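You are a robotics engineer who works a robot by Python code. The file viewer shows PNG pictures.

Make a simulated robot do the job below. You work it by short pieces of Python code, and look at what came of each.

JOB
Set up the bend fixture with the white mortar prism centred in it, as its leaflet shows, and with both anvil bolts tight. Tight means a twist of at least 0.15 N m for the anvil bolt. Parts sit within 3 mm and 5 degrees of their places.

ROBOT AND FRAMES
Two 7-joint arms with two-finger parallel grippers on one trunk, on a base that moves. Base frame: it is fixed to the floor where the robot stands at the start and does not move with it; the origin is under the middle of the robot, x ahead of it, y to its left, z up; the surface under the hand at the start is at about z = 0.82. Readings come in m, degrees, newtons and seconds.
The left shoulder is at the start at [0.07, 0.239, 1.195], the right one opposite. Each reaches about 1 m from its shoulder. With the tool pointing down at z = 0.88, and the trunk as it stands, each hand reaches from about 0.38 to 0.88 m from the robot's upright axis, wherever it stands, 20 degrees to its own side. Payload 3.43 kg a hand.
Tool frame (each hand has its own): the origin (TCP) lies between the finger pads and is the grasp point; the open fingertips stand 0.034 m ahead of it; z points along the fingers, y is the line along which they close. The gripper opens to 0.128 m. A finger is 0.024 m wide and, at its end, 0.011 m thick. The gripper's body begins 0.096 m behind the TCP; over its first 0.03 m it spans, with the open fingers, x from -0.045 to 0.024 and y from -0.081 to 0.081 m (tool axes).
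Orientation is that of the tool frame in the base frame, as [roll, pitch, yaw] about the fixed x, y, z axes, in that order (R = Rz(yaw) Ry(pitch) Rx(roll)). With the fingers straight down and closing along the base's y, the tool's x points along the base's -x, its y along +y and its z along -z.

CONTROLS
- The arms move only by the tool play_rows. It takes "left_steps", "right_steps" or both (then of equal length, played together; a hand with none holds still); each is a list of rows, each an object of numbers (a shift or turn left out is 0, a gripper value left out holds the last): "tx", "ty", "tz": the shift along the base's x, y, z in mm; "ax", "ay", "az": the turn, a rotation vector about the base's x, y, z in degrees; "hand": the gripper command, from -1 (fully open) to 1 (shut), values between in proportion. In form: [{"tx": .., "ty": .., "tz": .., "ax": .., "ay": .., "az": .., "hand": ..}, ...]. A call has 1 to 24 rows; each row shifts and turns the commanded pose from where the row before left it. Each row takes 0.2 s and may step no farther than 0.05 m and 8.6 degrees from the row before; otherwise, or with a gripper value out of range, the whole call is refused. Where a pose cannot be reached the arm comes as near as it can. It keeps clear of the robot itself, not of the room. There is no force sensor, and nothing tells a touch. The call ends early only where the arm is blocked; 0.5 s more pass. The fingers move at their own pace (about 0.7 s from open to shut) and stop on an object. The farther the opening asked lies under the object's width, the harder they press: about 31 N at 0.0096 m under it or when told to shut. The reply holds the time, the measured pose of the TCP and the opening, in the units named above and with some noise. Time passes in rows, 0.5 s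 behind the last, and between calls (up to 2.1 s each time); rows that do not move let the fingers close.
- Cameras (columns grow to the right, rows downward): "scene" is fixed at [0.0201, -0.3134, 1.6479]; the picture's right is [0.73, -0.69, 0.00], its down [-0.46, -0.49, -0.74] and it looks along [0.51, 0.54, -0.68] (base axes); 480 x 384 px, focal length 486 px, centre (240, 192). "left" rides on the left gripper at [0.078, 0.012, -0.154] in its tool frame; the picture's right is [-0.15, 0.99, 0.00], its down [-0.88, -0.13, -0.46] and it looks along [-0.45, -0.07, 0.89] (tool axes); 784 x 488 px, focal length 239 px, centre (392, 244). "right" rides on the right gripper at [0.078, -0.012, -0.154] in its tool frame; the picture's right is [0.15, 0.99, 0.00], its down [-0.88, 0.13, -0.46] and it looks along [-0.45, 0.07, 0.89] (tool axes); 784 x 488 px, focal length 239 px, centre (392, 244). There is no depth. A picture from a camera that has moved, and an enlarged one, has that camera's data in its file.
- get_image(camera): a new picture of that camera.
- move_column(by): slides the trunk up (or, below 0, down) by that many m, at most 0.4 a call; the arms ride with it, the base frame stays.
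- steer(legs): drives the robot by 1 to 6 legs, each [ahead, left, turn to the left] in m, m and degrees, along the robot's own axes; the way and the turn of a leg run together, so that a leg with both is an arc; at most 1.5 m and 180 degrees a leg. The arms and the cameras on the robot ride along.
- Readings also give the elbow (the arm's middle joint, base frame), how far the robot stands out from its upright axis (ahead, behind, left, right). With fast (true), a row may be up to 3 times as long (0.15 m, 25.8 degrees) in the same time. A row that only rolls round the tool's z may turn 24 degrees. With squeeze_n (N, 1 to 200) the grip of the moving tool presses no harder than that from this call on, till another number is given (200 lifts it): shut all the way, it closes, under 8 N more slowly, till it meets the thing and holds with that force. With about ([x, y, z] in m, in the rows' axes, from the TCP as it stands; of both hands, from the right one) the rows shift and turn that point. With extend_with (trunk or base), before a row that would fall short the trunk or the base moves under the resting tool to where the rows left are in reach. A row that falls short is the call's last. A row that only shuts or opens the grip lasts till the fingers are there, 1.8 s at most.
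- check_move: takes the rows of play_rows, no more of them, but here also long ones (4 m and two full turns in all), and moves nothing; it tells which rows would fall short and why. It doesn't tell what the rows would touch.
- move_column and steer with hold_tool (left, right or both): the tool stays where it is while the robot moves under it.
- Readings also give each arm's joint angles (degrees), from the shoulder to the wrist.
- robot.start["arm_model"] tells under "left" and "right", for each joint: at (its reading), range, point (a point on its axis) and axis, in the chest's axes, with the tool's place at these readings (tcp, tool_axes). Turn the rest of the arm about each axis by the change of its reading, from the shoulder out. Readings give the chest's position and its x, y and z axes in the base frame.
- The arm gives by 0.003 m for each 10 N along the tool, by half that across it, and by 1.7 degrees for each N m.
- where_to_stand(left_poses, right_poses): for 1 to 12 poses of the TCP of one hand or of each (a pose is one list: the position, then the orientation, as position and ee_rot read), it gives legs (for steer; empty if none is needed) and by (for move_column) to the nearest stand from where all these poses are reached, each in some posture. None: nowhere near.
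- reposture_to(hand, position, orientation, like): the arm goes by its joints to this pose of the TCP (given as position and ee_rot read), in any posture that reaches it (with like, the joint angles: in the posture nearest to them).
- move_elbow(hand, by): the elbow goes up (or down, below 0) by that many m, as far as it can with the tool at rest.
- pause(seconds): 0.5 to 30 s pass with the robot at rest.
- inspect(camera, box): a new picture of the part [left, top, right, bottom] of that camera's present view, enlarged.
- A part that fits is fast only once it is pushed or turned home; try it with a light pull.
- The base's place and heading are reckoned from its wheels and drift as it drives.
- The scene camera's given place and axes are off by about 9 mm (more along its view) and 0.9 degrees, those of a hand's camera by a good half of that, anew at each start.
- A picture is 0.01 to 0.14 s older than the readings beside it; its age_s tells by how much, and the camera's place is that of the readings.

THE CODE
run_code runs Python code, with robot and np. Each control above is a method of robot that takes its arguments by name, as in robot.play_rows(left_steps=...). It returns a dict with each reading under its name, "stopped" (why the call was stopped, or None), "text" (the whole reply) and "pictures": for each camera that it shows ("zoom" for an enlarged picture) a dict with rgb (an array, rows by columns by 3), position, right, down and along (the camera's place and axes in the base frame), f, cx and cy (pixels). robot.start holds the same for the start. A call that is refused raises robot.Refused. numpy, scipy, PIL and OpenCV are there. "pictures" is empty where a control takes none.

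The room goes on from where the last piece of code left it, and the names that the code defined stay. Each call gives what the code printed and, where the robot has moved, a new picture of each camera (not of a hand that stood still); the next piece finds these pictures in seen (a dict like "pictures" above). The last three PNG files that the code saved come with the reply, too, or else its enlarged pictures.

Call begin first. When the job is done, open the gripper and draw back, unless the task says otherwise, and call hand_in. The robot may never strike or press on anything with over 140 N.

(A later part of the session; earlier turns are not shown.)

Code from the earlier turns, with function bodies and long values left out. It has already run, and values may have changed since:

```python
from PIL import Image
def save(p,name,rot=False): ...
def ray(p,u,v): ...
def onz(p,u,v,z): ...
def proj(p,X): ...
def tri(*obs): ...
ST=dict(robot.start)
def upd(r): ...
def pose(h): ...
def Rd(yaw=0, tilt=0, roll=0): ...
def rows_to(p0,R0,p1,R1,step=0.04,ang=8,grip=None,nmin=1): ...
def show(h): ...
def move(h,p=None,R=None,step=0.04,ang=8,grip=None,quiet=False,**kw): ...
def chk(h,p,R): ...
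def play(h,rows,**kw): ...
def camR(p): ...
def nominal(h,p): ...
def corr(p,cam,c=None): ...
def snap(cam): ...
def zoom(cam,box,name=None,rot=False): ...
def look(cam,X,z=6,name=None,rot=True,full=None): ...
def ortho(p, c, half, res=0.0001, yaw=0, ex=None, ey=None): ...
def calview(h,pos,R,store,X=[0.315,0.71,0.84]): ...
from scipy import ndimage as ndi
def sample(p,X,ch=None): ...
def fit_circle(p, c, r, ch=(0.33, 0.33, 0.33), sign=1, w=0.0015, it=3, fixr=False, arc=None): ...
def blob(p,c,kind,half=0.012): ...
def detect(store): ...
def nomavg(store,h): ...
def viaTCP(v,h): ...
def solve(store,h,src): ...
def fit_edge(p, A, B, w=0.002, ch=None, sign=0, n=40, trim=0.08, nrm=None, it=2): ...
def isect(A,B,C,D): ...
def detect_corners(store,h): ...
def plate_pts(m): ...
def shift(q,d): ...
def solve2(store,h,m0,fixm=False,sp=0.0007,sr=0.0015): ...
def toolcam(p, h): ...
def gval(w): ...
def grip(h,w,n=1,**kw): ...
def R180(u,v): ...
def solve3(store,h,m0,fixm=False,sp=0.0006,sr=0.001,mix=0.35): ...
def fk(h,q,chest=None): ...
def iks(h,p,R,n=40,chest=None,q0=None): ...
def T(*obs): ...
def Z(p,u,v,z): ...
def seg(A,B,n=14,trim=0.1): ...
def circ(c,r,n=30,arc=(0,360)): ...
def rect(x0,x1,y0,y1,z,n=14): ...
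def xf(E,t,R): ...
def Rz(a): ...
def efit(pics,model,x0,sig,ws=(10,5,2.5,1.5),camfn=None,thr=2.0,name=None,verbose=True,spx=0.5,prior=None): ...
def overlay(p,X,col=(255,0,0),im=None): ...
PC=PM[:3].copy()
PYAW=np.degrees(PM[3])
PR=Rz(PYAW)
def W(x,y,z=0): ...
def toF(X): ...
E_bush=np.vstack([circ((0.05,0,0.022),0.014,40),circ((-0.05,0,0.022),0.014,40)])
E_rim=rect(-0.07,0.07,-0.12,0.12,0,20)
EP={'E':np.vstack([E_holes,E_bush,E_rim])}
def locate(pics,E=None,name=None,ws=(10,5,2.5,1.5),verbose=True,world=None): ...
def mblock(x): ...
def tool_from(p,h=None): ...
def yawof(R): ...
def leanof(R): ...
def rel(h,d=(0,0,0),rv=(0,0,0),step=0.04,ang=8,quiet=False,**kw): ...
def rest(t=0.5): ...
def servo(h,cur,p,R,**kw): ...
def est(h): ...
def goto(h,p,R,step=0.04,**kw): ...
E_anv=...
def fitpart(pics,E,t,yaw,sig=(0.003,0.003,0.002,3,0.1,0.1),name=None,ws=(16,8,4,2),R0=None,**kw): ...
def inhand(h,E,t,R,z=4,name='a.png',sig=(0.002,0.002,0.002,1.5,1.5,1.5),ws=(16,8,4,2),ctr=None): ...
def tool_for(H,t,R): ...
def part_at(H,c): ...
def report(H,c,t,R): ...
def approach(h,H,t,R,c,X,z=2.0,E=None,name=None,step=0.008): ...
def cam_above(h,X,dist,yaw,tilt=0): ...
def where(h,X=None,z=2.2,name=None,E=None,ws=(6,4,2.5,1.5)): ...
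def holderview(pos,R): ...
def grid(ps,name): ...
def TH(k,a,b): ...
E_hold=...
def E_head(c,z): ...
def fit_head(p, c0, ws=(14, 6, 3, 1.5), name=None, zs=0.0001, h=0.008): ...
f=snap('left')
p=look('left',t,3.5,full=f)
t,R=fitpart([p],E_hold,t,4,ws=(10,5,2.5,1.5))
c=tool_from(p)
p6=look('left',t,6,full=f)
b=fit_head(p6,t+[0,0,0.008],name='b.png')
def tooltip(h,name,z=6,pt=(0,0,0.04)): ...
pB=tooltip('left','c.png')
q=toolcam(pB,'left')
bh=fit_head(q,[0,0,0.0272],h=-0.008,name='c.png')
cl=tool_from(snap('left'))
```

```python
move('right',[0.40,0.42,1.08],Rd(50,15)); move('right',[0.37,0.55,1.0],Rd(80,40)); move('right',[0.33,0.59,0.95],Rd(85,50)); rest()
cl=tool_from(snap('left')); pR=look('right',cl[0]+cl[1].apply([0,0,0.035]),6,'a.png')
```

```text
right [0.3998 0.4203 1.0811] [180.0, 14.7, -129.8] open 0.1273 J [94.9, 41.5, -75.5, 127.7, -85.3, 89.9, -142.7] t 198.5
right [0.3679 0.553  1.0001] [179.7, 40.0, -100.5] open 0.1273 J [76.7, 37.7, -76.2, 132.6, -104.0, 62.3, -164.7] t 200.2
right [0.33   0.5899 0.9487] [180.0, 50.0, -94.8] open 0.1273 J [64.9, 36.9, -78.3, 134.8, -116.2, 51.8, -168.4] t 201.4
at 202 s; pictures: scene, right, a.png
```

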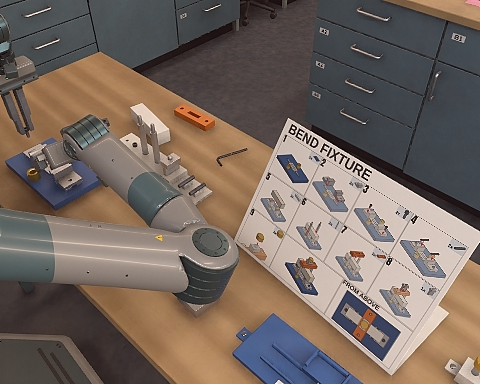

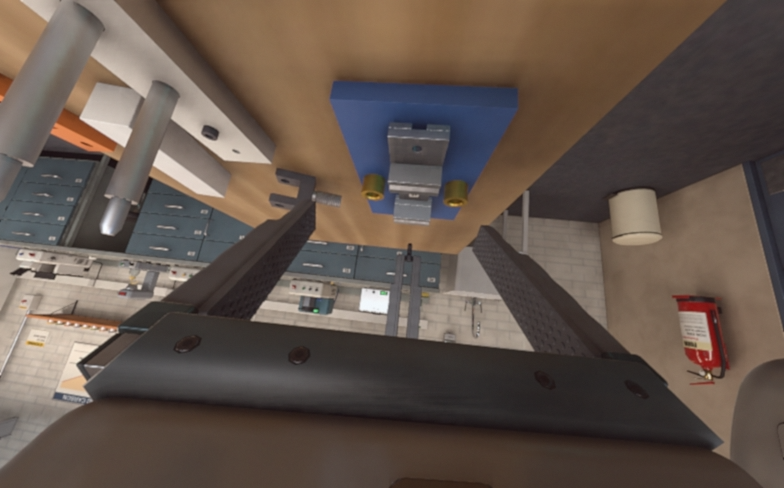

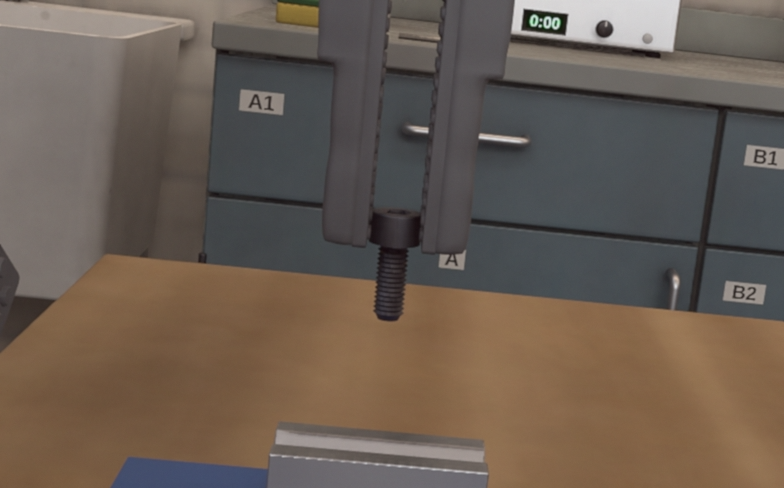

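```python
E_aL=xf(E_anv,[0.00017,0.0858,0],Rz(90)); E_aR=xf(E_anv,[-0.0002,-0.0857,0],Rz(-90))
E_bs=np.vstack([seg((0.01975,-0.03,0.0068),(0.01975,0.03,0.0068)),seg((-0.01975,-0.03,0.0068),(-0.01975,0.03,0.0068))])
EP['E']=np.vstack([E_bush,E_rim,E_bs,E_aL,E_aR])
HB=(np.array([0.0002,0.0002,0.0552]),Rd(0).inv())   # bolt tip in the tool
hL=W(0.17,85.8,13); hR=W(-0.2,-85.7,13); RL=Rz(PYAW+90)
tp,tR=tool_for(HB,hL+[0,0,0.008],RL)
move('left',tp,tR,step=0.015); rest()
c,q=where('left',W(0,50,10),z=2.0,name='a.png'); report(HB,c,hL,RL)
for i in range(4):
    c,q=approach('left',HB,hL+[0,0,0.006],RL,c,W(0,50,10)); report(HB,c,hL,RL)
```

```text
left [0.3137 0.7874 0.9178] [-179.8, 0.0, -85.8] open 0.0121 J [106.5, 51.0, -119.1, 139.1, -95.9, 71.7, 0.4] t 203.8
  efit n 249 good 233 of 420
  cam shift [-0.05 -0.55 -0.08] [-0.   -0.02 -0.02] sd [0.22 0.21 0.11]
  off (fixture mm) [ 2.3  -1.93  7.6 ] rot [ 0.08 -0.18  0.17]
  efit n 253 good 240 of 420
  cam shift [-0.2  -0.07  0.04] [ 0.03 -0.    0.02] sd [0.22 0.21 0.11]
  asked [-2.13  2.   -1.6 ] got [-2.57  2.9  -0.9 ]
  off (fixture mm) [-0.55  1.29  6.7 ] rot [ 0.4   0.11 -0.37]
  efit n 256 good 242 of 420
  cam shift [-0.15 -1.95 -1.06] [-0.01 -0.    0.04] sd [0.22 0.21 0.11]
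  asked [ 0.44 -0.9  -0.69] got [ 0.01 -0.47 -0.79]
  off (fixture mm) [-0.67  0.12  5.9 ] rot [-0.32  0.25  0.12]
  efit n 258 good 238 of 420
  cam shift [-1.55 -2.    0.54] [ 0.01  0.02 -0.01] sd [0.22 0.21 0.11]
  asked [ 0.43 -0.43  0.1 ] got [ 0.06 -0.44  0.05]
  off (fixture mm) [-0.3  -0.05  5.94] rot [-0.04 -0.07  0.14]
  efit n 255 good 246 of 420
  cam shift [-1.43 -1.23  0.16] [-0.    0.   -0.01] sd [0.22 0.21 0.11]
  asked [0.37 0.01 0.06] got [1.17 0.4  0.06]
  off (fixture mm) [0.8  0.31 6.01] rot [-0.07 -0.    0.15]
at 209 s; pictures: scene, left, a.png
```

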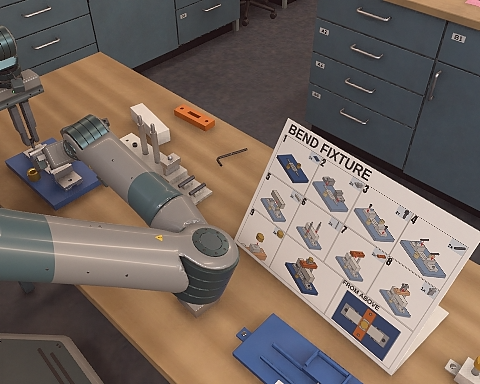

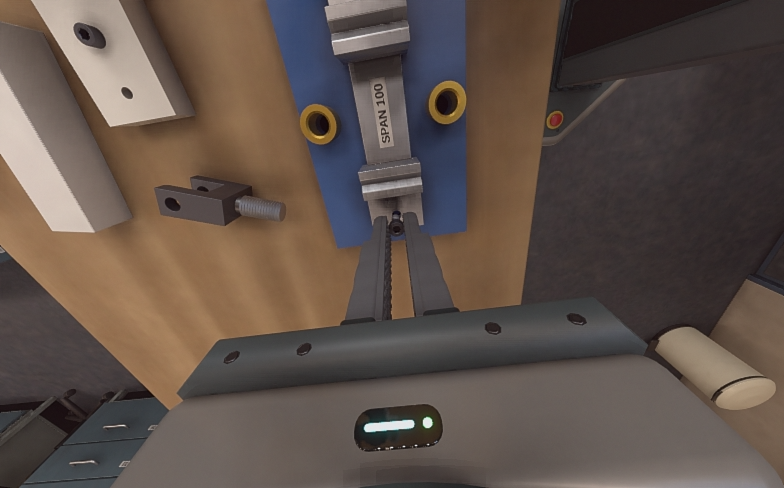

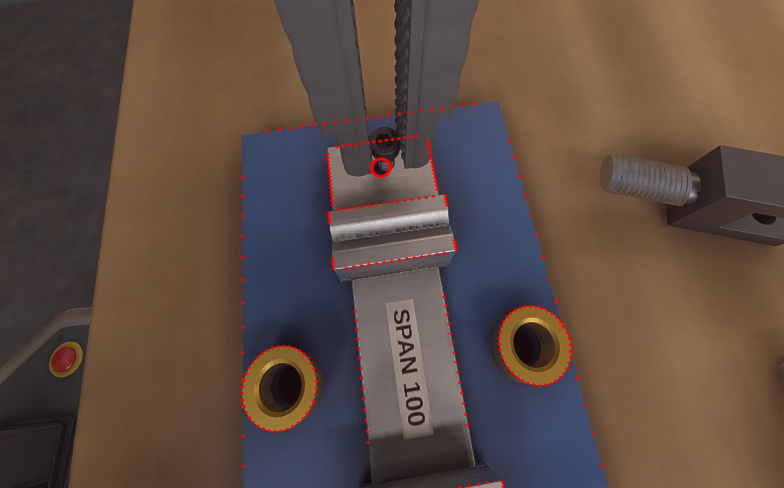

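```python
def nudge(h,H,t,c,X,z=2.0,E=None,gain=1.0,step=0.003,name=None):
    d=np.array(t)-part_at(H,c)[0]; d[:2]*=gain; rel(h,d,step=step,quiet=True); rest()
    c2,q=where(h,X,z,name,E=E); print('  asked',np.round(PR.inv().apply(d)*1000,2),'got',np.round(PR.inv().apply(part_at(H,c2)[0]-part_at(H,c)[0])*1000,2)); return c2,q
c,q=nudge('left',HB,hL+[0,0,0.0015],c,W(0,50,10),gain=0.7); report(HB,c,hL,RL)
tooltip('left','a.png',pt=(0,0,0.05)); look('right',hL+[0,0,0.02],6,'b.png')
```

```text
efit n 249 good 235 of 420
  cam shift [-0.39 -0.71  0.31] [ 0.01 -0.02  0.02] sd [0.22 0.2  0.11]
  asked [-0.56 -0.22 -4.51] got [-1.12 -0.26 -4.8 ]
  off (fixture mm) [-0.31  0.06  1.21] rot [-0.03  0.01  0.13]
at 210 s; pictures: scene, left, a.png, b.png
```

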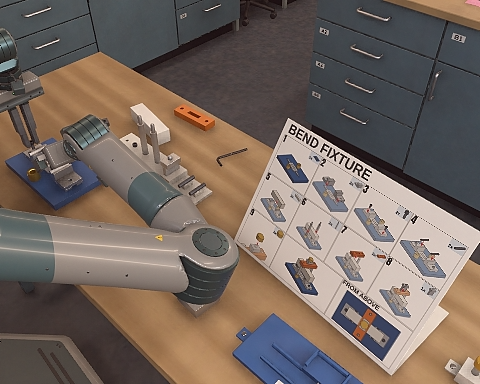

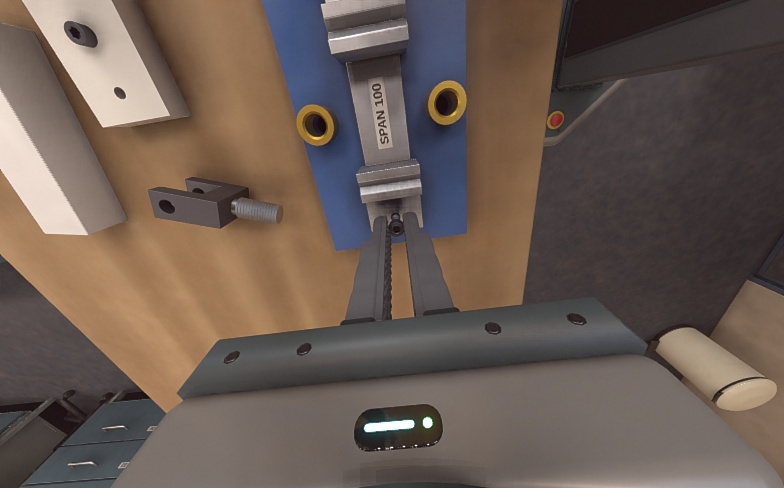

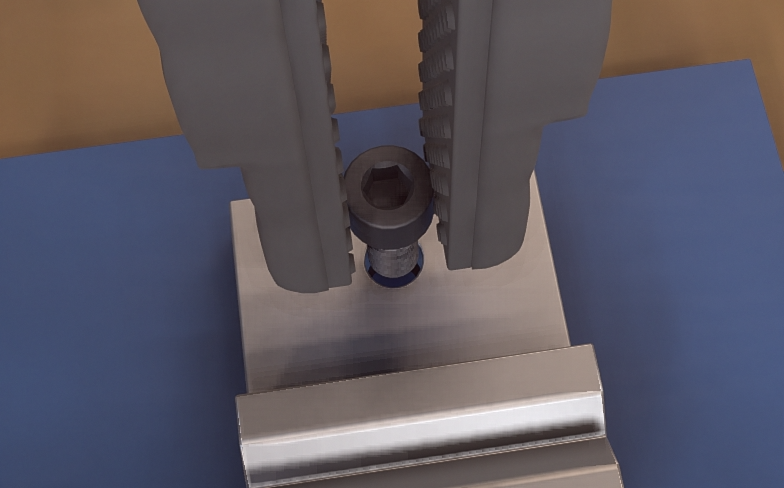

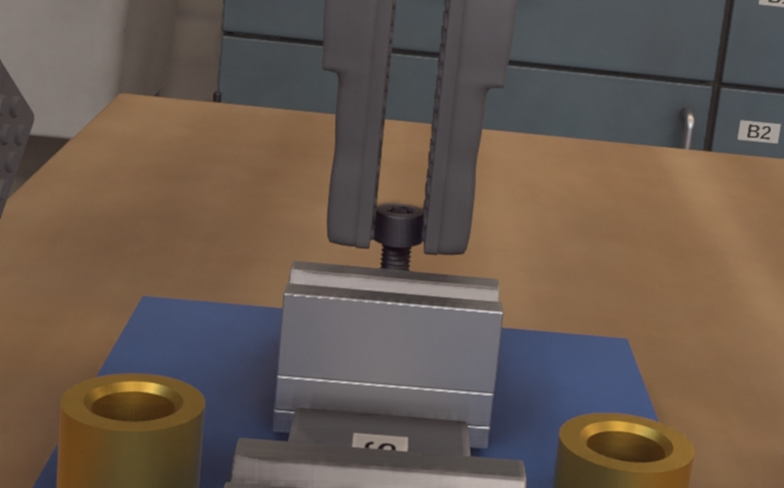

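```python
c,q=nudge('left',HB,hL+[0,0,-0.003],c,W(0,50,10),gain=0.4,step=0.0015); report(HB,c,hL,RL)
tooltip('left','a.png',pt=(0,0,0.05))
if (part_at(HB,c)[0]-hL)[2]<-0.002:
    c,q=nudge('left',HB,hL+[0,0,-0.011],c,W(0,50,10),gain=0.4,step=0.002); report(HB,c,hL,RL)
    pB=tooltip('left','b.png',pt=(0,0,0.05)); print(fit_head(toolcam(pB,'left'),[0,0,0.0272],h=-0.008)*1000)
```

```text
efit n 254 good 245 of 420
  cam shift [-1.51 -0.69  0.35] [-0.01 -0.    0.06] sd [0.21 0.19 0.11]
  asked [ 0.13 -0.02 -4.21] got [ 0.57 -0.49 -3.56]
  off (fixture mm) [ 0.25 -0.43 -2.35] rot [ 0.03 -0.08  0.13]
  efit n 243 good 230 of 420
  cam shift [-1.64 -1.35  0.75] [0.02 0.   0.02] sd [0.2  0.19 0.1 ]
  asked [-0.1   0.17 -8.65] got [-0.09  0.09 -9.57]
  off (fixture mm) [  0.16  -0.34 -11.92] rot [-0.01 -0.04  0.13]
  efit n 44 good 27 of 46
[ 0.2536  0.2094 27.2152]
at 214 s; pictures: scene, left, a.png, b.png
```

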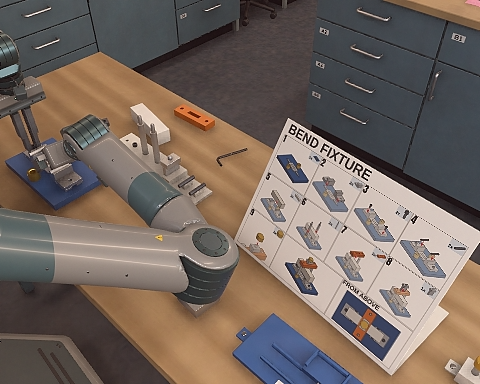

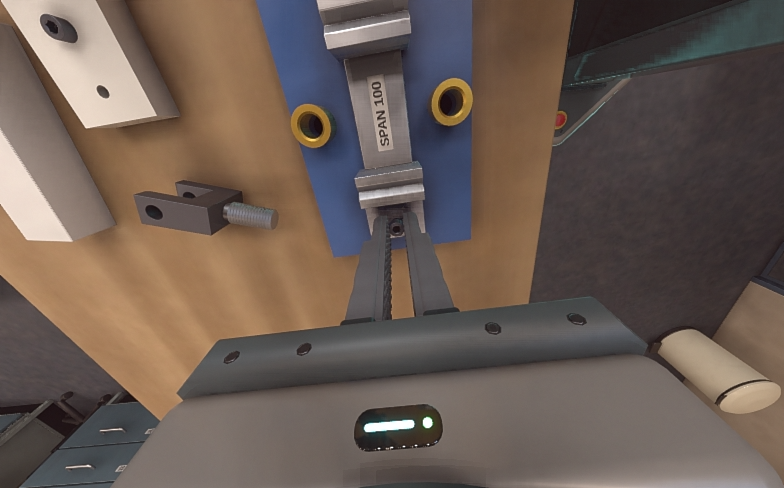

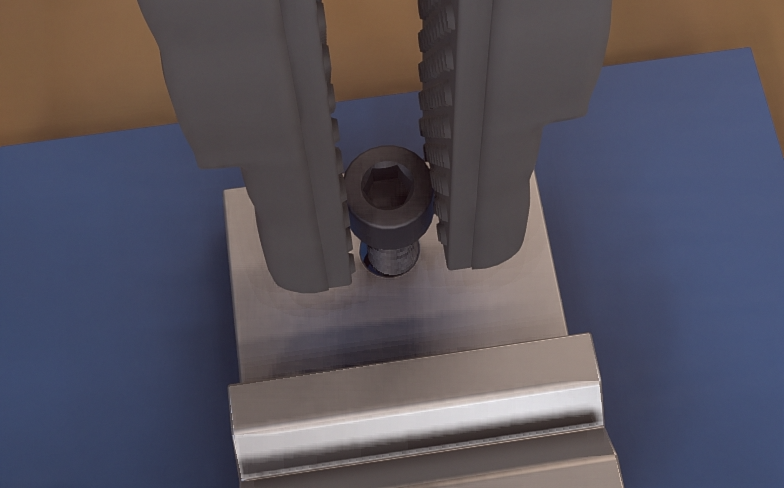

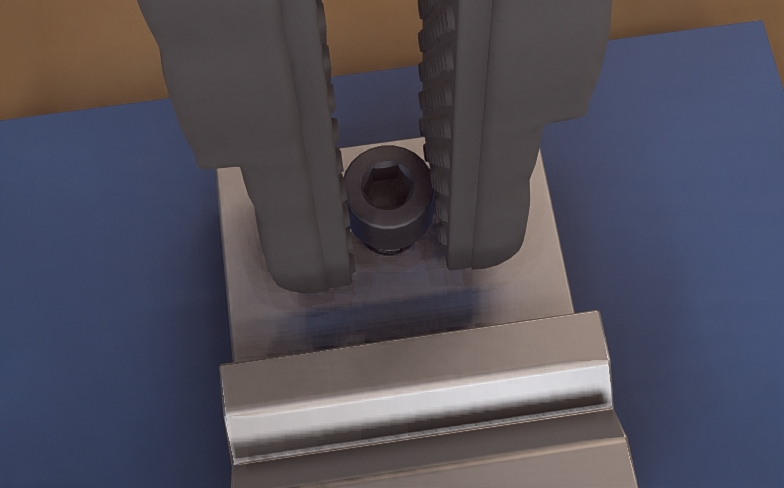

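```python
c,q=nudge('left',HB,hL+[0,0,-0.015],c,W(0,50,10),gain=0.3,step=0.001); report(HB,c,hL,RL)
pB=tooltip('left','b.png',pt=(0,0,0.05)); print(fit_head(toolcam(pB,'left'),[0,0,0.0272],h=-0.008)*1000); show('left')
```

```text
efit n 247 good 235 of 420
  cam shift [ 0.14 -0.35  0.26] [ 0.01 -0.03  0.1 ] sd [0.2  0.18 0.1 ]
  asked [-0.05  0.1  -3.08] got [-0.37  0.46 -1.9 ]
  off (fixture mm) [ -0.2    0.11 -13.82] rot [ 0.2  -0.07 -0.3 ]
  efit n 44 good 31 of 46
[ 0.2954  0.208  27.2193]
left [0.3115 0.7874 0.8943] [-180.0, 0.1, -86.2] open 0.0121 J [104.4, 50.5, -121.1, 138.8, -99.4, 70.3, 0.9] t 215.2
at 215 s; pictures: scene, b.png
```

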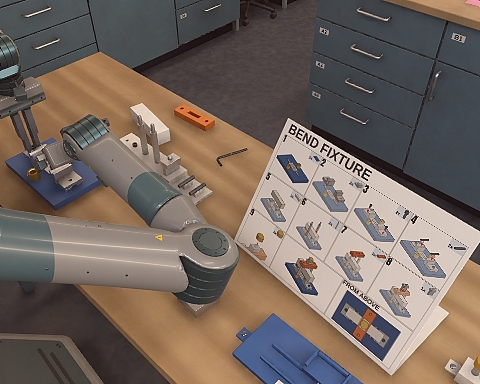

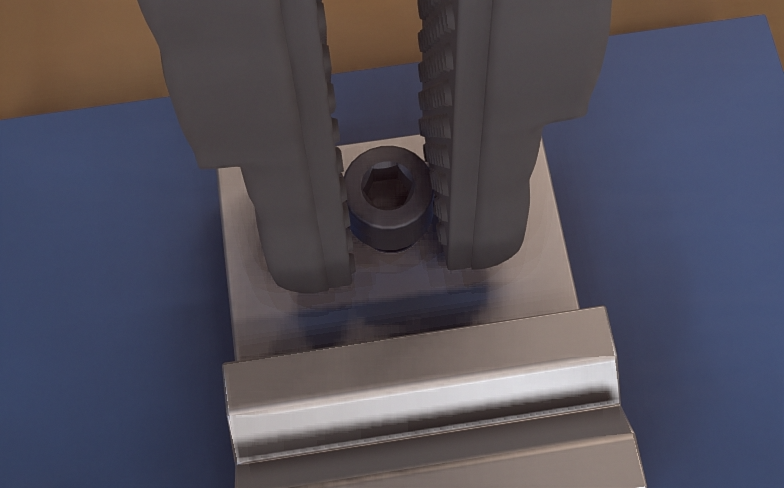

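```python
def turn(h,deg,dz=0.0,ang=8,**kw): return rel(h,[0,0,dz],[0,0,deg],ang=ang,**kw)
turn('left',-150,-0.0006); rest()
c,q=where('left',W(0,50,10),z=2.0,name='a.png'); print(np.round(PR.inv().apply(part_at(HB,c)[0]-hL)*1000,2),yawof(c[1]),leanof(c[1]))
pB=tooltip('left','b.png',pt=(0,0,0.04)); print(fit_head(toolcam(pB,'left'),[0,0,0.0272],h=-0.008)*1000)
```

```text
left [0.3121 0.787  0.893 ] [-179.8, 0.3, 123.7] open 0.0121 J [106.6, 49.5, -125.0, 138.6, -99.9, 67.1, -148.9] t 219.6
  efit n 202 good 163 of 420
  cam shift [ 0.72 -0.26  0.16] [-0.03 -0.03 -0.06] sd [0.22 0.22 0.2 ]
[ -0.4    0.55 -13.98] -56.403879701170716 [-0.01 -0.18]
  efit n 39 good 25 of 46
[ 0.2257  0.213  27.2206]
at 220 s; pictures: scene, left, a.png, b.png
```

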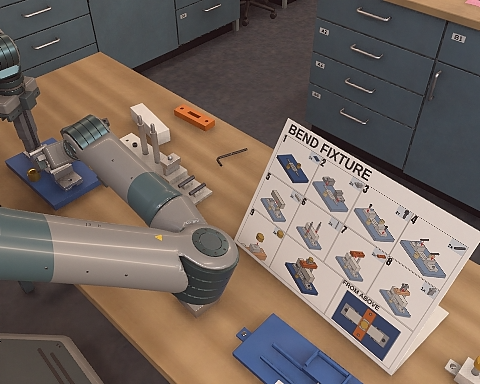

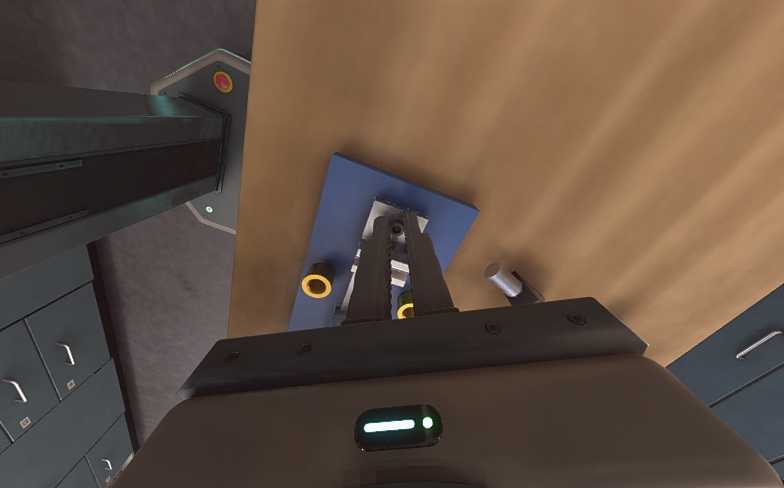

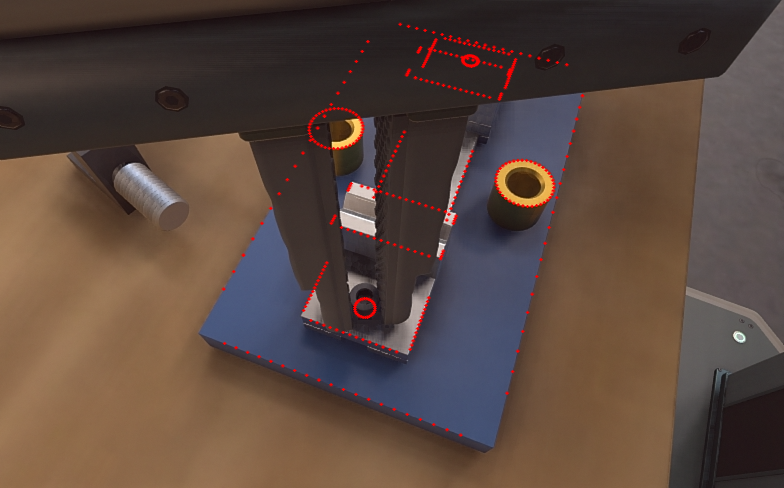

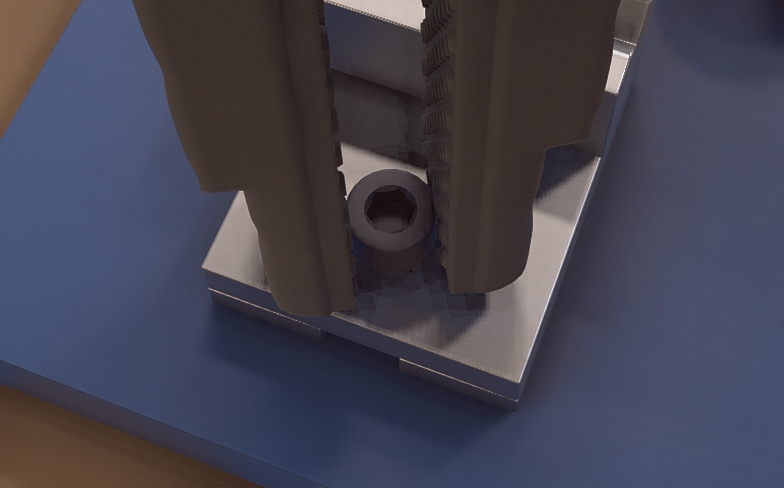

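```python
grip('left',0.020,2); rel('left',[0,0,0.018],step=0.01,quiet=True)
turn('left',150,ang=22,quiet=True); rest()
c,q=where('left',W(0,50,10),z=2.0); print(toF(c[0]),yawof(c[1]),leanof(c[1]))
def bolt_z(h,q,hole,z0,name=None):
    # height of the head's top over the anvil's foot, taking the bolt to stand on the hole's axis
    p=look(h,hole+[0,0,0.01],6); p=dict(p,position=q['position'],right=q['right'],down=q['down'],along=q['along'])
    c0=hole+[0,0,z0]; d=np.array(p['position'])-c0; a=np.degrees(np.arctan2(d[1],d[0]))
    def m(x): return np.vstack([circ(x,0.0064,36,(a+70,a+290)),circ(x-np.array([0,0,0.008]),0.0065,12,(a-50,a+50))])
    x,sd=efit([p],m,c0,[0.0002,0.0002,0.004],ws=(10,5,2.5,1.5),name=name); print('  head',np.round(PR.inv().apply(x-hole)*1000,2)); return x
x=bolt_z('left',q,hL,0.014,'a.png'); look('right',hL+[0,0,0.02],6,'b.png')
turn('left',150,ang=22)
```

```text
efit n 239 good 224 of 420
  cam shift [-0.69 -1.03  0.63] [ 0.    0.   -0.02] sd [0.22 0.2  0.11]
[-0.2181 86.2642 71.0823] 93.82857370530684 [-0.1   0.09]
  efit n 48 good 44 of 48
  head [-0.19  0.02 13.61]
left [0.3118 0.7864 0.9092] [-179.8, -0.2, 64.0] open 0.0203 J [100.7, 52.5, -113.9, 139.0, -97.4, 75.3, 150.0] t 226.4
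at 226 s; pictures: scene, left, a.png, b.png
```

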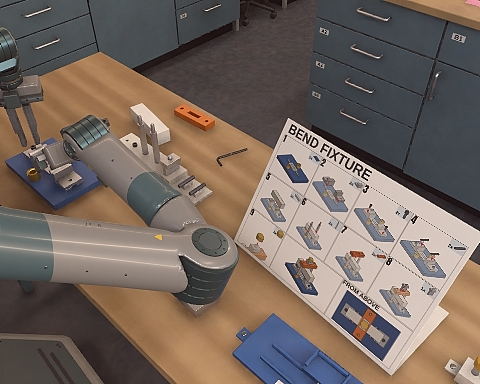

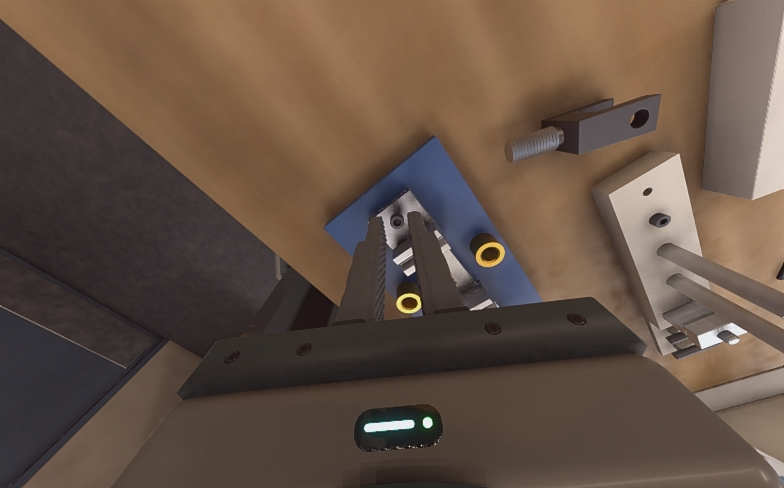

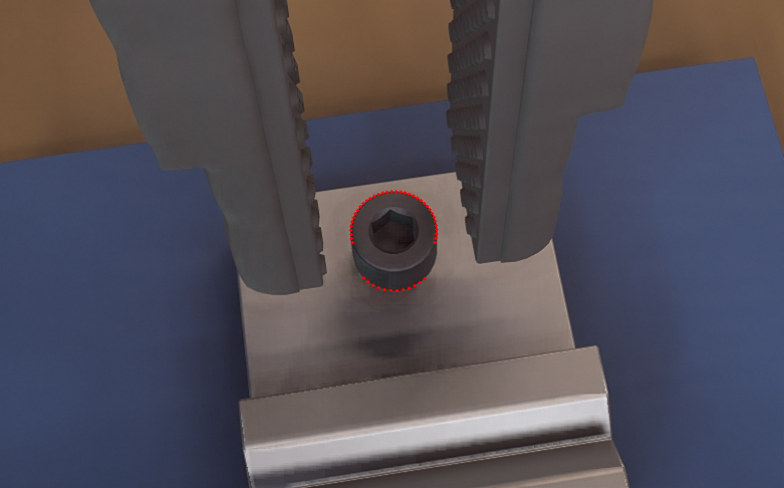

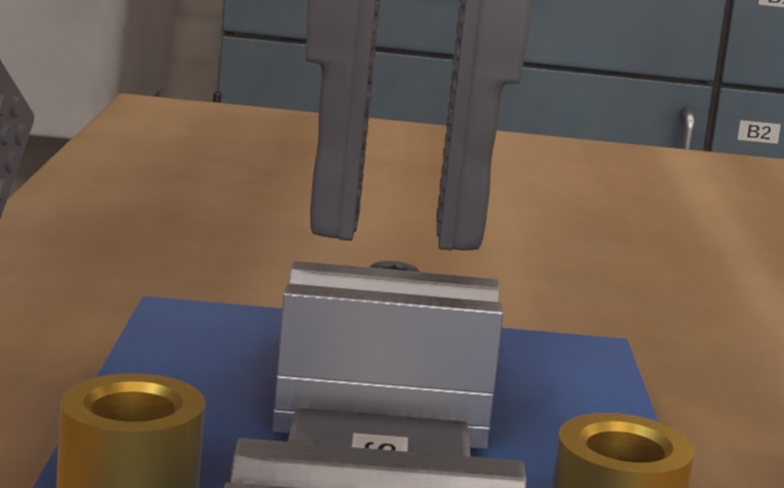

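```python
OCC={}
def setocc(n,t,R,lo,hi): OCC[n]=(np.array(t,float),R,np.array(lo,float),np.array(hi,float))
for n,t_,R_ in(('L',W(0.17,85.8,0),Rz(PYAW+90)),('R',W(-0.2,-85.7,0),Rz(PYAW-90))):
    setocc('rib'+n,t_,R_,(-0.0475,-0.0245,0),(-0.0245,0.0245,0.0322)); setocc('foot'+n,t_,R_,(-0.0475,-0.0245,0),(0.0135,0.0245,0.0122))
def hidden(o,X,box):
    t,R,lo,hi=box; a=R.inv().apply(o-t); d=R.inv().apply(X-t)-a; d[np.abs(d)<1e-12]=1e-12
    t0=(lo-a)/d; t1=(hi-a)/d; tn=np.minimum(t0,t1).max(1); tf=np.maximum(t0,t1).min(1); return (tn<tf)&(tn<0.998)&(tf>0)
def handboxes(h,c,w=None):
    w=ST[h+'_opening'] if w is None else w; t,R=c
    B=[((-0.013,w/2-0.001,-0.1),(0.013,w/2+0.013,0.035)),((-0.013,-w/2-0.013,-0.1),(0.013,-w/2+0.001,0.035)),((-0.013,w/2,-0.1),(0.013,w/2+0.018,-0.006)),((-0.013,-w/2-0.018,-0.1),(0.013,-w/2,-0.006)),((-0.045,-0.081,-0.126),(0.026,0.081,-0.094))]
    return [(t,R,np.array(a),np.array(b)) for a,b in B]
def visible(p,Ew,extra=()):
    o=np.array(p['position']); m=np.zeros(len(Ew),bool)
    bx=list(OCC.values())+list(extra)
    if p.get('cam') in('left','right'): bx+=handboxes(p['cam'],tool_from(p))
    for b in bx: m|=hidden(o,Ew[:,:3],b)
    return Ew[~m]
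def rim_bottom(p):
    o=toF(p['position']); L=[]
    if o[0]>75: L.append(seg((0.07,-0.12,-0.02),(0.07,0.12,-0.02),20))
    if o[0]<-75: L.append(seg((-0.07,-0.12,-0.02),(-0.07,0.12,-0.02),20))
    if o[1]>125: L.append(seg((-0.07,0.12,-0.02),(0.07,0.12,-0.02),20))
    if o[1]<-125: L.append(seg((-0.07,-0.12,-0.02),(0.07,-0.12,-0.02),20))
    return L
HELD={'boxes':[]}
def where(h,X=None,z=2.2,name=None,E=None,ws=(6,4,2.5,1.5),verbose=True):
    f=snap(h); p=look(h,W(0,0,10) if X is None else X,z,full=f); c0=tool_from(p)
    Ew=visible(p,xf(np.vstack([EP['E']]+rim_bottom(p)) if E is None else E,PC,PR),[(c0[0]+c0[1].apply(t),c0[1]*R,np.array(lo),np.array(hi)) for t,R,lo,hi in HELD['boxes']] if h=='left' else ())
    x=locate([p],world=Ew,name=name,ws=ws,verbose=verbose); q=shift(p,x); return tool_from(q,h),q
HT=(np.array([0,0,0.034]),Rd(0).inv())  # fingertips
def tips(c,hole): return np.round(PR.inv().apply(part_at(HT,c)[0]-hole)*1000,2)
def regrip(hole,ztip,X):
    c,q=where('left',X,z=2.0,verbose=False); print(' tips',tips(c,hole),leanof(c[1]),round(yawof(c[1]),1))
    R=Rd(yawof(c[1])); servo('left',c,hole+[0,0,ztip+0.034+0.003],R,step=0.006,quiet=True); rest()
    c,q=where('left',X,z=2.0,verbose=False); print(' tips',tips(c,hole),leanof(c[1]))
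    for k in range(3):
        d=hole+[0,0,ztip]-part_at(HT,c)[0]
        if np.linalg.norm(d[:2])<0.0006 and abs(d[2])<0.0006: break
        d[:2]*=0.8; rel('left',d,step=0.003,quiet=True); rest()
        c,q=where('left',X,z=2.0,verbose=False); print(' tips',tips(c,hole),leanof(c[1]))
    return c,q
XL=W(0,60,10)
c,q=regrip(hL,0.005,XL); tooltip('left','a.png')
print(grip('left',0.0,3)); tooltip('left','b.png')
turn('left',-300,-0.00104); rest(); tooltip('left','c.png')
c,q=where('left',XL,z=2.0); print(' tips',tips(c,hL),leanof(c[1]))
```

```text
tips [-0.23  1.7  24.55] [-0.16  0.17] -115.9
 tips [ 0.13 -0.13  8.22] [ 0.16 -0.17]
 tips [-0.11  0.39  5.26] [ 0.19 -0.06]
0.0121
left [0.3108 0.7863 0.89  ] [179.9, 0.2, 124.0] open 0.0121 J [104.9, 49.7, -123.5, 138.6, -100.8, 68.3, -148.2] t 238.8
  efit n 158 good 142 of 169
  cam shift [ 0.86 -0.26  0.45] [-0.01 -0.01 -0.01] sd [0.24 0.22 0.2 ]
 tips [-0.5   0.49  4.3 ] [ 0.24 -0.06]
at 239 s; pictures: scene, left, a.png, b.png, c.png
```

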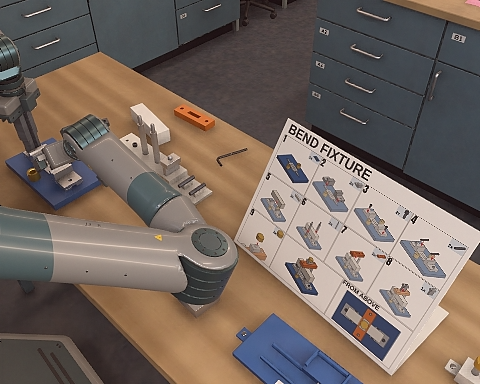

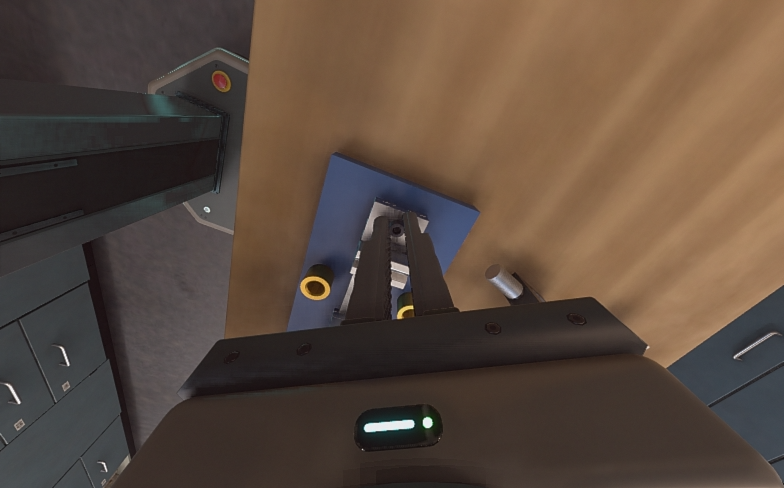

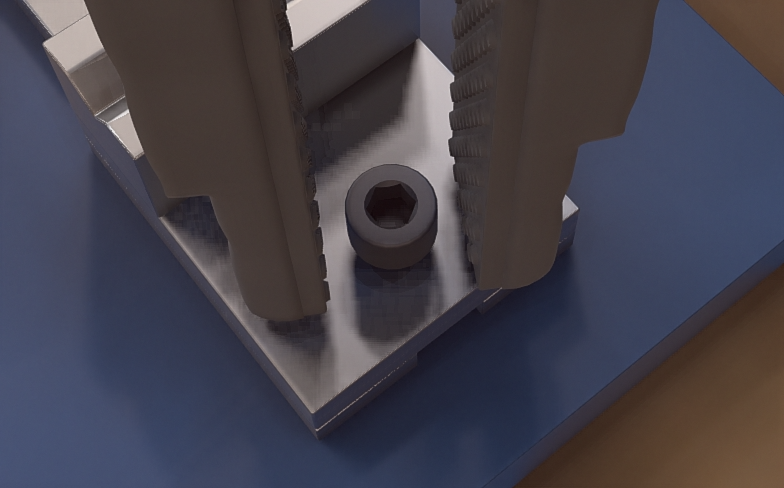

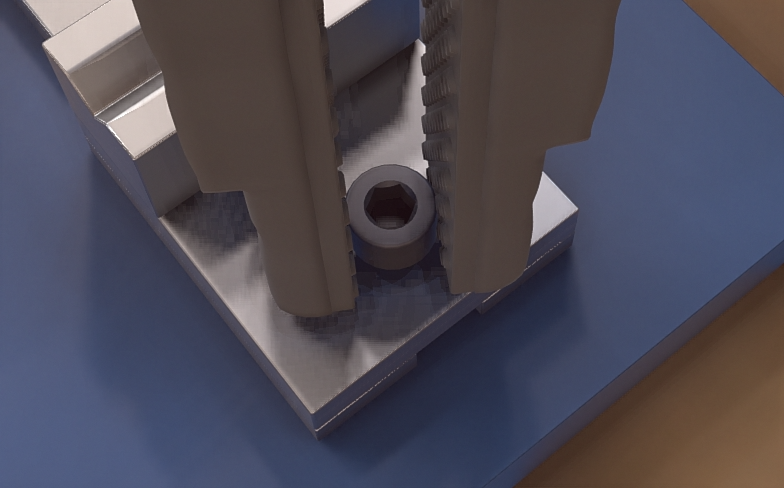

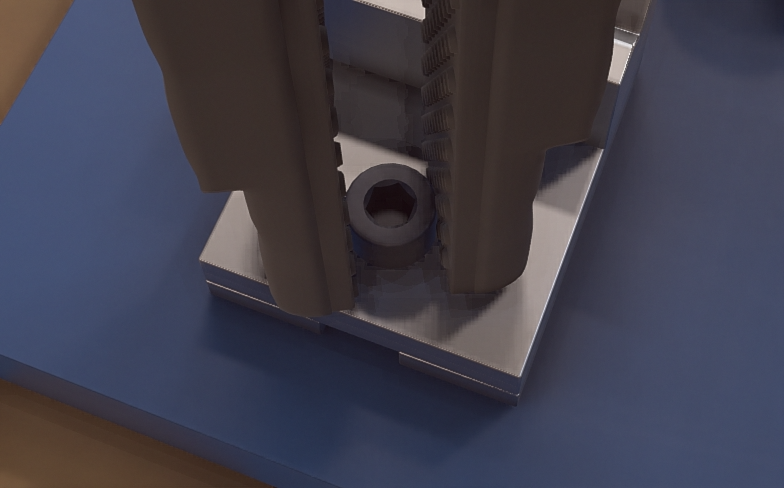

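```python
def hexang(p,top):
    # direction of a socket corner, modulo 60 degrees, in the base frame
    best=[]
    for a in np.arange(0,60,1.0):
        V=[np.array([np.cos(np.radians(a+60*k)),np.sin(np.radians(a+60*k)),0]) for k in range(7)]; tt=np.linspace(0.05,0.95,10)[:,None]
        Pp=np.vstack([V[k]+(V[k+1]-V[k])*tt for k in range(6)])
        best.append(np.mean(np.abs(sample(p,top+Pp*0.00375,(.33,.33,.33))-sample(p,top+Pp*0.00335,(.33,.33,.33)))))
    return float(np.argmax(ndi.gaussian_filter1d(np.array(best),2,mode='wrap')))
def bolt_z(h,q,hole,z0,name=None):
    p=look(h,hole+[0,0,0.01],6); p=dict(p,position=q['position'],right=q['right'],down=q['down'],along=q['along'])
    c0=hole+[0,0,z0]; d=np.array(p['position'])-c0; a=np.degrees(np.arctan2(d[1],d[0]))
    def m(x): return np.vstack([circ(x,0.0064,36,(a+70,a+290)),circ(x-np.array([0,0,0.008]),0.0065,12,(a-50,a+50))])
    x,sd=efit([p],m,c0,[0.0002,0.00002,0.004],ws=(8,5,2.5,1.5),name=name,verbose=False); print('  head',np.round(PR.inv().apply(x-hole)*1000,2),'hex',hexang(p,x)); return x,p
def release_back(hole,X,z0,name=None,back=(150,150)):
    grip('left',0.020,2); c,q=where('left',X,z=2.0,verbose=False)
    rel('left',[0,0,0.024-tips(c,hole)[2]/1000],step=0.01,quiet=True)
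    turn('left',back[0],ang=22,quiet=True); rest(); c,q=where('left',X,z=2.0,verbose=False)
    x,p=bolt_z('left',q,hole,z0,name)
    if back[1]: turn('left',back[1],ang=22,quiet=True); rest()
    return (x-hole)[2],p
zb,p=release_back(hL,XL,0.0126,'a.png'); show('left')
```

```text
head [-0.24  0.02 12.6 ] hex 37.0
left [0.3116 0.7871 0.9105] [-179.9, 0.5, 64.1] open 0.0204 J [97.7, 53.4, -109.7, 139.0, -97.2, 77.4, 149.4] t 246.0
at 246 s; pictures: scene, left, a.png
```

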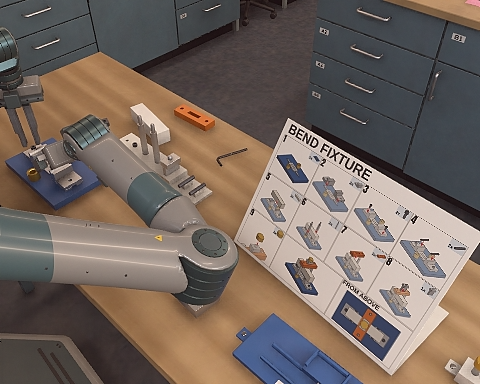

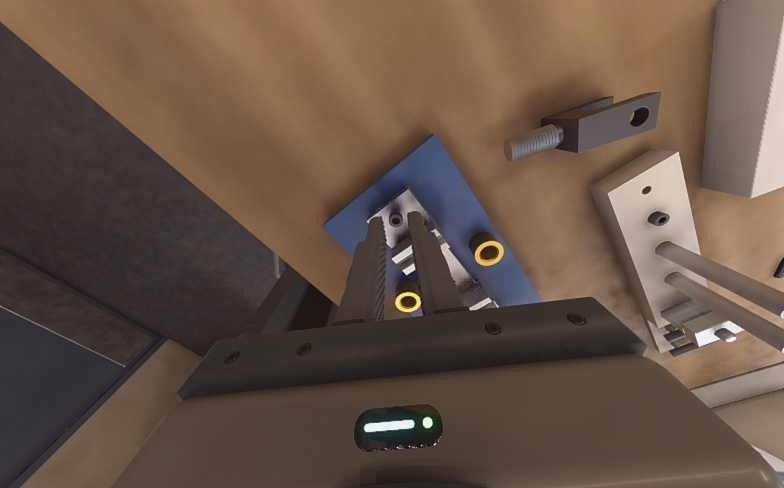

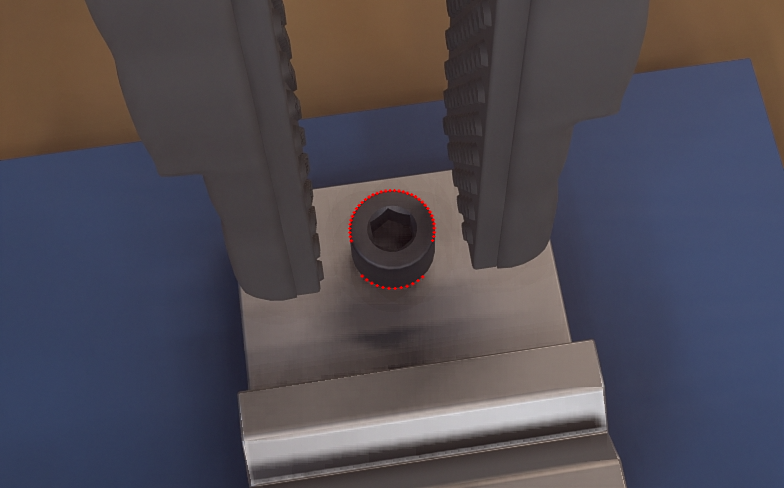

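```python
def stroke(hole,X,zb,deg=300,name=None,back=(150,150)):
    feed=min(0.00125*deg/360,max(zb-0.008,0))
    c,q=regrip(hole,max(zb-0.008,0.0012+feed),X)
    print(' grip',grip('left',0.0,3))
    r=turn('left',-deg,-feed,quiet=True); rest()
    c,q=where('left',X,z=2.0,verbose=False); print(' end tips',tips(c,hole),round(yawof(c[1]),1),ST['left_joint angles'])
    return release_back(hole,X,zb-feed,name,back)
for n in 'abc':
    zb,p=stroke(hL,XL,zb,name=n+'.png')
```

```text
tips [-0.05  0.03 24.14] [-0.29 -0.33] -115.9
 tips [0.05 0.07 8.28] [ 0.08 -0.03]
 tips [0.35 0.71 4.35] [ 0.02 -0.02]
 tips [-0.55  0.24  4.45] [ 0.1  -0.05]
 grip 0.0121
 end tips [-0.55  0.58  3.7 ] -55.9 [106.2, 48.6, -125.7, 138.4, -100.9, 67.0, -147.4]
  head [-0.17  0.01 11.64] hex 43.0
 tips [-0.17  0.06 24.35] [ 0.06 -0.03] -115.7
 tips [-0.56 -0.61  5.99] [ 0.07 -0.04]
 tips [ 0.38 -0.25  4.06] [0.15 0.06]
 grip 0.0118
 end tips [-0.57  0.57  3.48] -55.6 [106.2, 48.3, -125.9, 138.4, -101.0, 67.0, -147.0]
  head [-0.21  0.02 10.63] hex 53.0
 tips [ 0.34 -1.05 22.86] [0.16 0.05] -115.5
 tips [-1.17  0.47  6.24] [0.11 0.02]
 tips [-0.04 -0.62  2.47] [0.21 0.01]
 tips [0.32 0.54 2.6 ] [0.24 0.04]
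 tips [0.58 0.29 2.76] [0.24 0.05]
 grip 0.0117
 end tips [-0.02  0.19  2.89] -55.6 [107.1, 49.2, -124.9, 138.5, -99.1, 67.4, -148.2]
  head [-0.25  0.02  9.14] hex 58.0
at 307 s; pictures: scene, a.png, b.png, c.png
```

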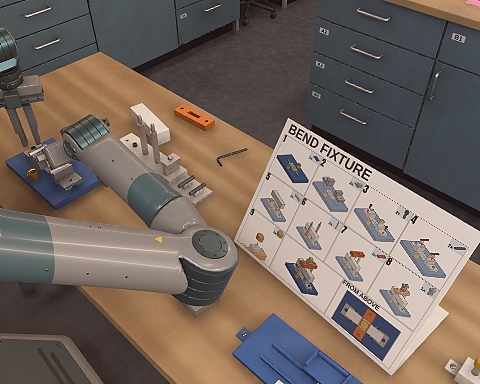

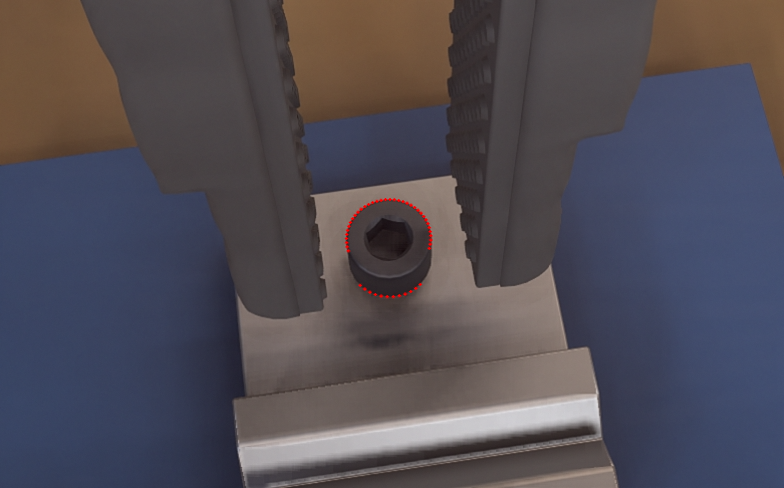

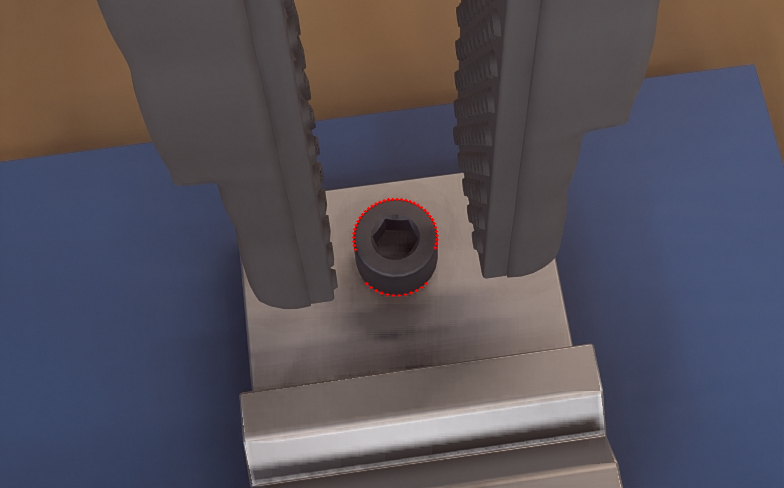

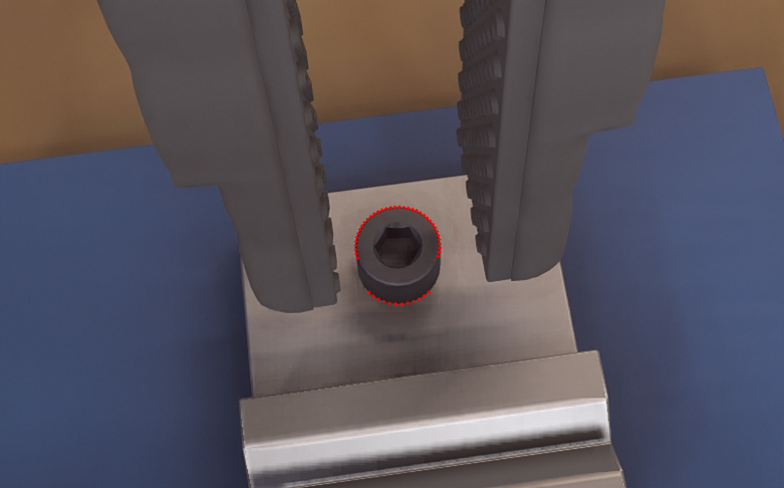

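```python
def socket(hole,X,z0,name=None):
    c,q=where('left',X,z=2.0,verbose=False)
    p=look('left',hole+[0,0,0.01],6); p=dict(p,position=q['position'],right=q['right'],down=q['down'],along=q['along'])
    # fit the socket's hexagon itself
    def hexE(x):
        V=[np.array([x[0],x[1],hole[2]+z0])+0.00352*np.array([np.cos(np.radians(x[2]+60*k)),np.sin(np.radians(x[2]+60*k)),0]) for k in range(7)]
        return np.vstack([seg(V[k],V[k+1],8,0.15) for k in range(6)])
    top=hole+[0,0,z0]
    c0,r,e=fit_circle(p,top,0.0063,sign=1,w=0.0008,fixr=True) if False else (top,0,0)
    a0=hexang(p,top)
    x,sd=efit([p],hexE,[top[0],top[1],a0],[0.0005,0.0005,15],ws=(5,3,2,1.5),thr=0.5,verbose=False,name=name)
    print('  yaw %.2f hex %.1f'%(yawof(c[1]),x[2]%60),'tips',tips(c,hole),'lean',leanof(c[1]),'J7',ST['left_joint angles'][6],'open',ST['left_opening']); return c,x[2]%60,p
c,q=regrip(hL,0.002,XL); print(grip('left',0.0,3))
PS=[socket(hL,XL,0.0093)[2]]
for k in range(7):
    turn('left',-43,-0.00013,quiet=True); rest(); PS.append(socket(hL,XL,0.0093-0.00015*(k+1))[2])
def strip(PS,top,name): Image.fromarray(np.hstack([np.clip(ortho(p,top,0.009,0.0001).astype(float)*1.8,0,255).astype('uint8') for p in PS])).save(name)
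strip(PS,hL+[0,0,0.0088],'a.png')
```

```text
tips [ 0.81  0.43 24.01] [ 0.1  -0.23] -115.5
 tips [ 0.12 -0.82  4.7 ] [-0.    0.39]
 tips [-0.28 -0.37  2.69] [0.07 0.36]
 tips [-0.28 -0.11  2.44] [0.07 0.1 ]
0.0118
  yaw -115.38 hex 7.4 tips [-0.15  0.25  2.44] lean [-0.1   0.03] J7 151.1 open 0.0118
  yaw -158.26 hex 47.8 tips [-0.09  0.32  1.74] lean [-0.05  0.32] J7 108.7 open 0.0118
  yaw 158.75 hex 33.2 tips [0.21 0.27 2.21] lean [-0.28  0.3 ] J7 65.7 open 0.0116
  yaw 115.38 hex 2.1 tips [ 0.63 -0.87  2.31] lean [-0.12 -0.07] J7 22.5 open 0.0116
  yaw 72.70 hex 43.6 tips [-0.65 -1.66  2.63] lean [-0.13 -0.14] J7 -20.0 open 0.0121
  yaw 29.84 hex 41.9 tips [-1.95 -0.82  2.42] lean [-0.29 -0.06] J7 -63.4 open 0.012
  yaw -13.31 hex 39.1 tips [-1.36  0.38  2.63] lean [-0.53  0.06] J7 -106.6 open 0.0117
  yaw -56.39 hex 37.0 tips [-0.63  1.05  2.95] lean [-0.29  0.25] J7 -149.5 open 0.0119
at 328 s; pictures: scene, left, a.png
```

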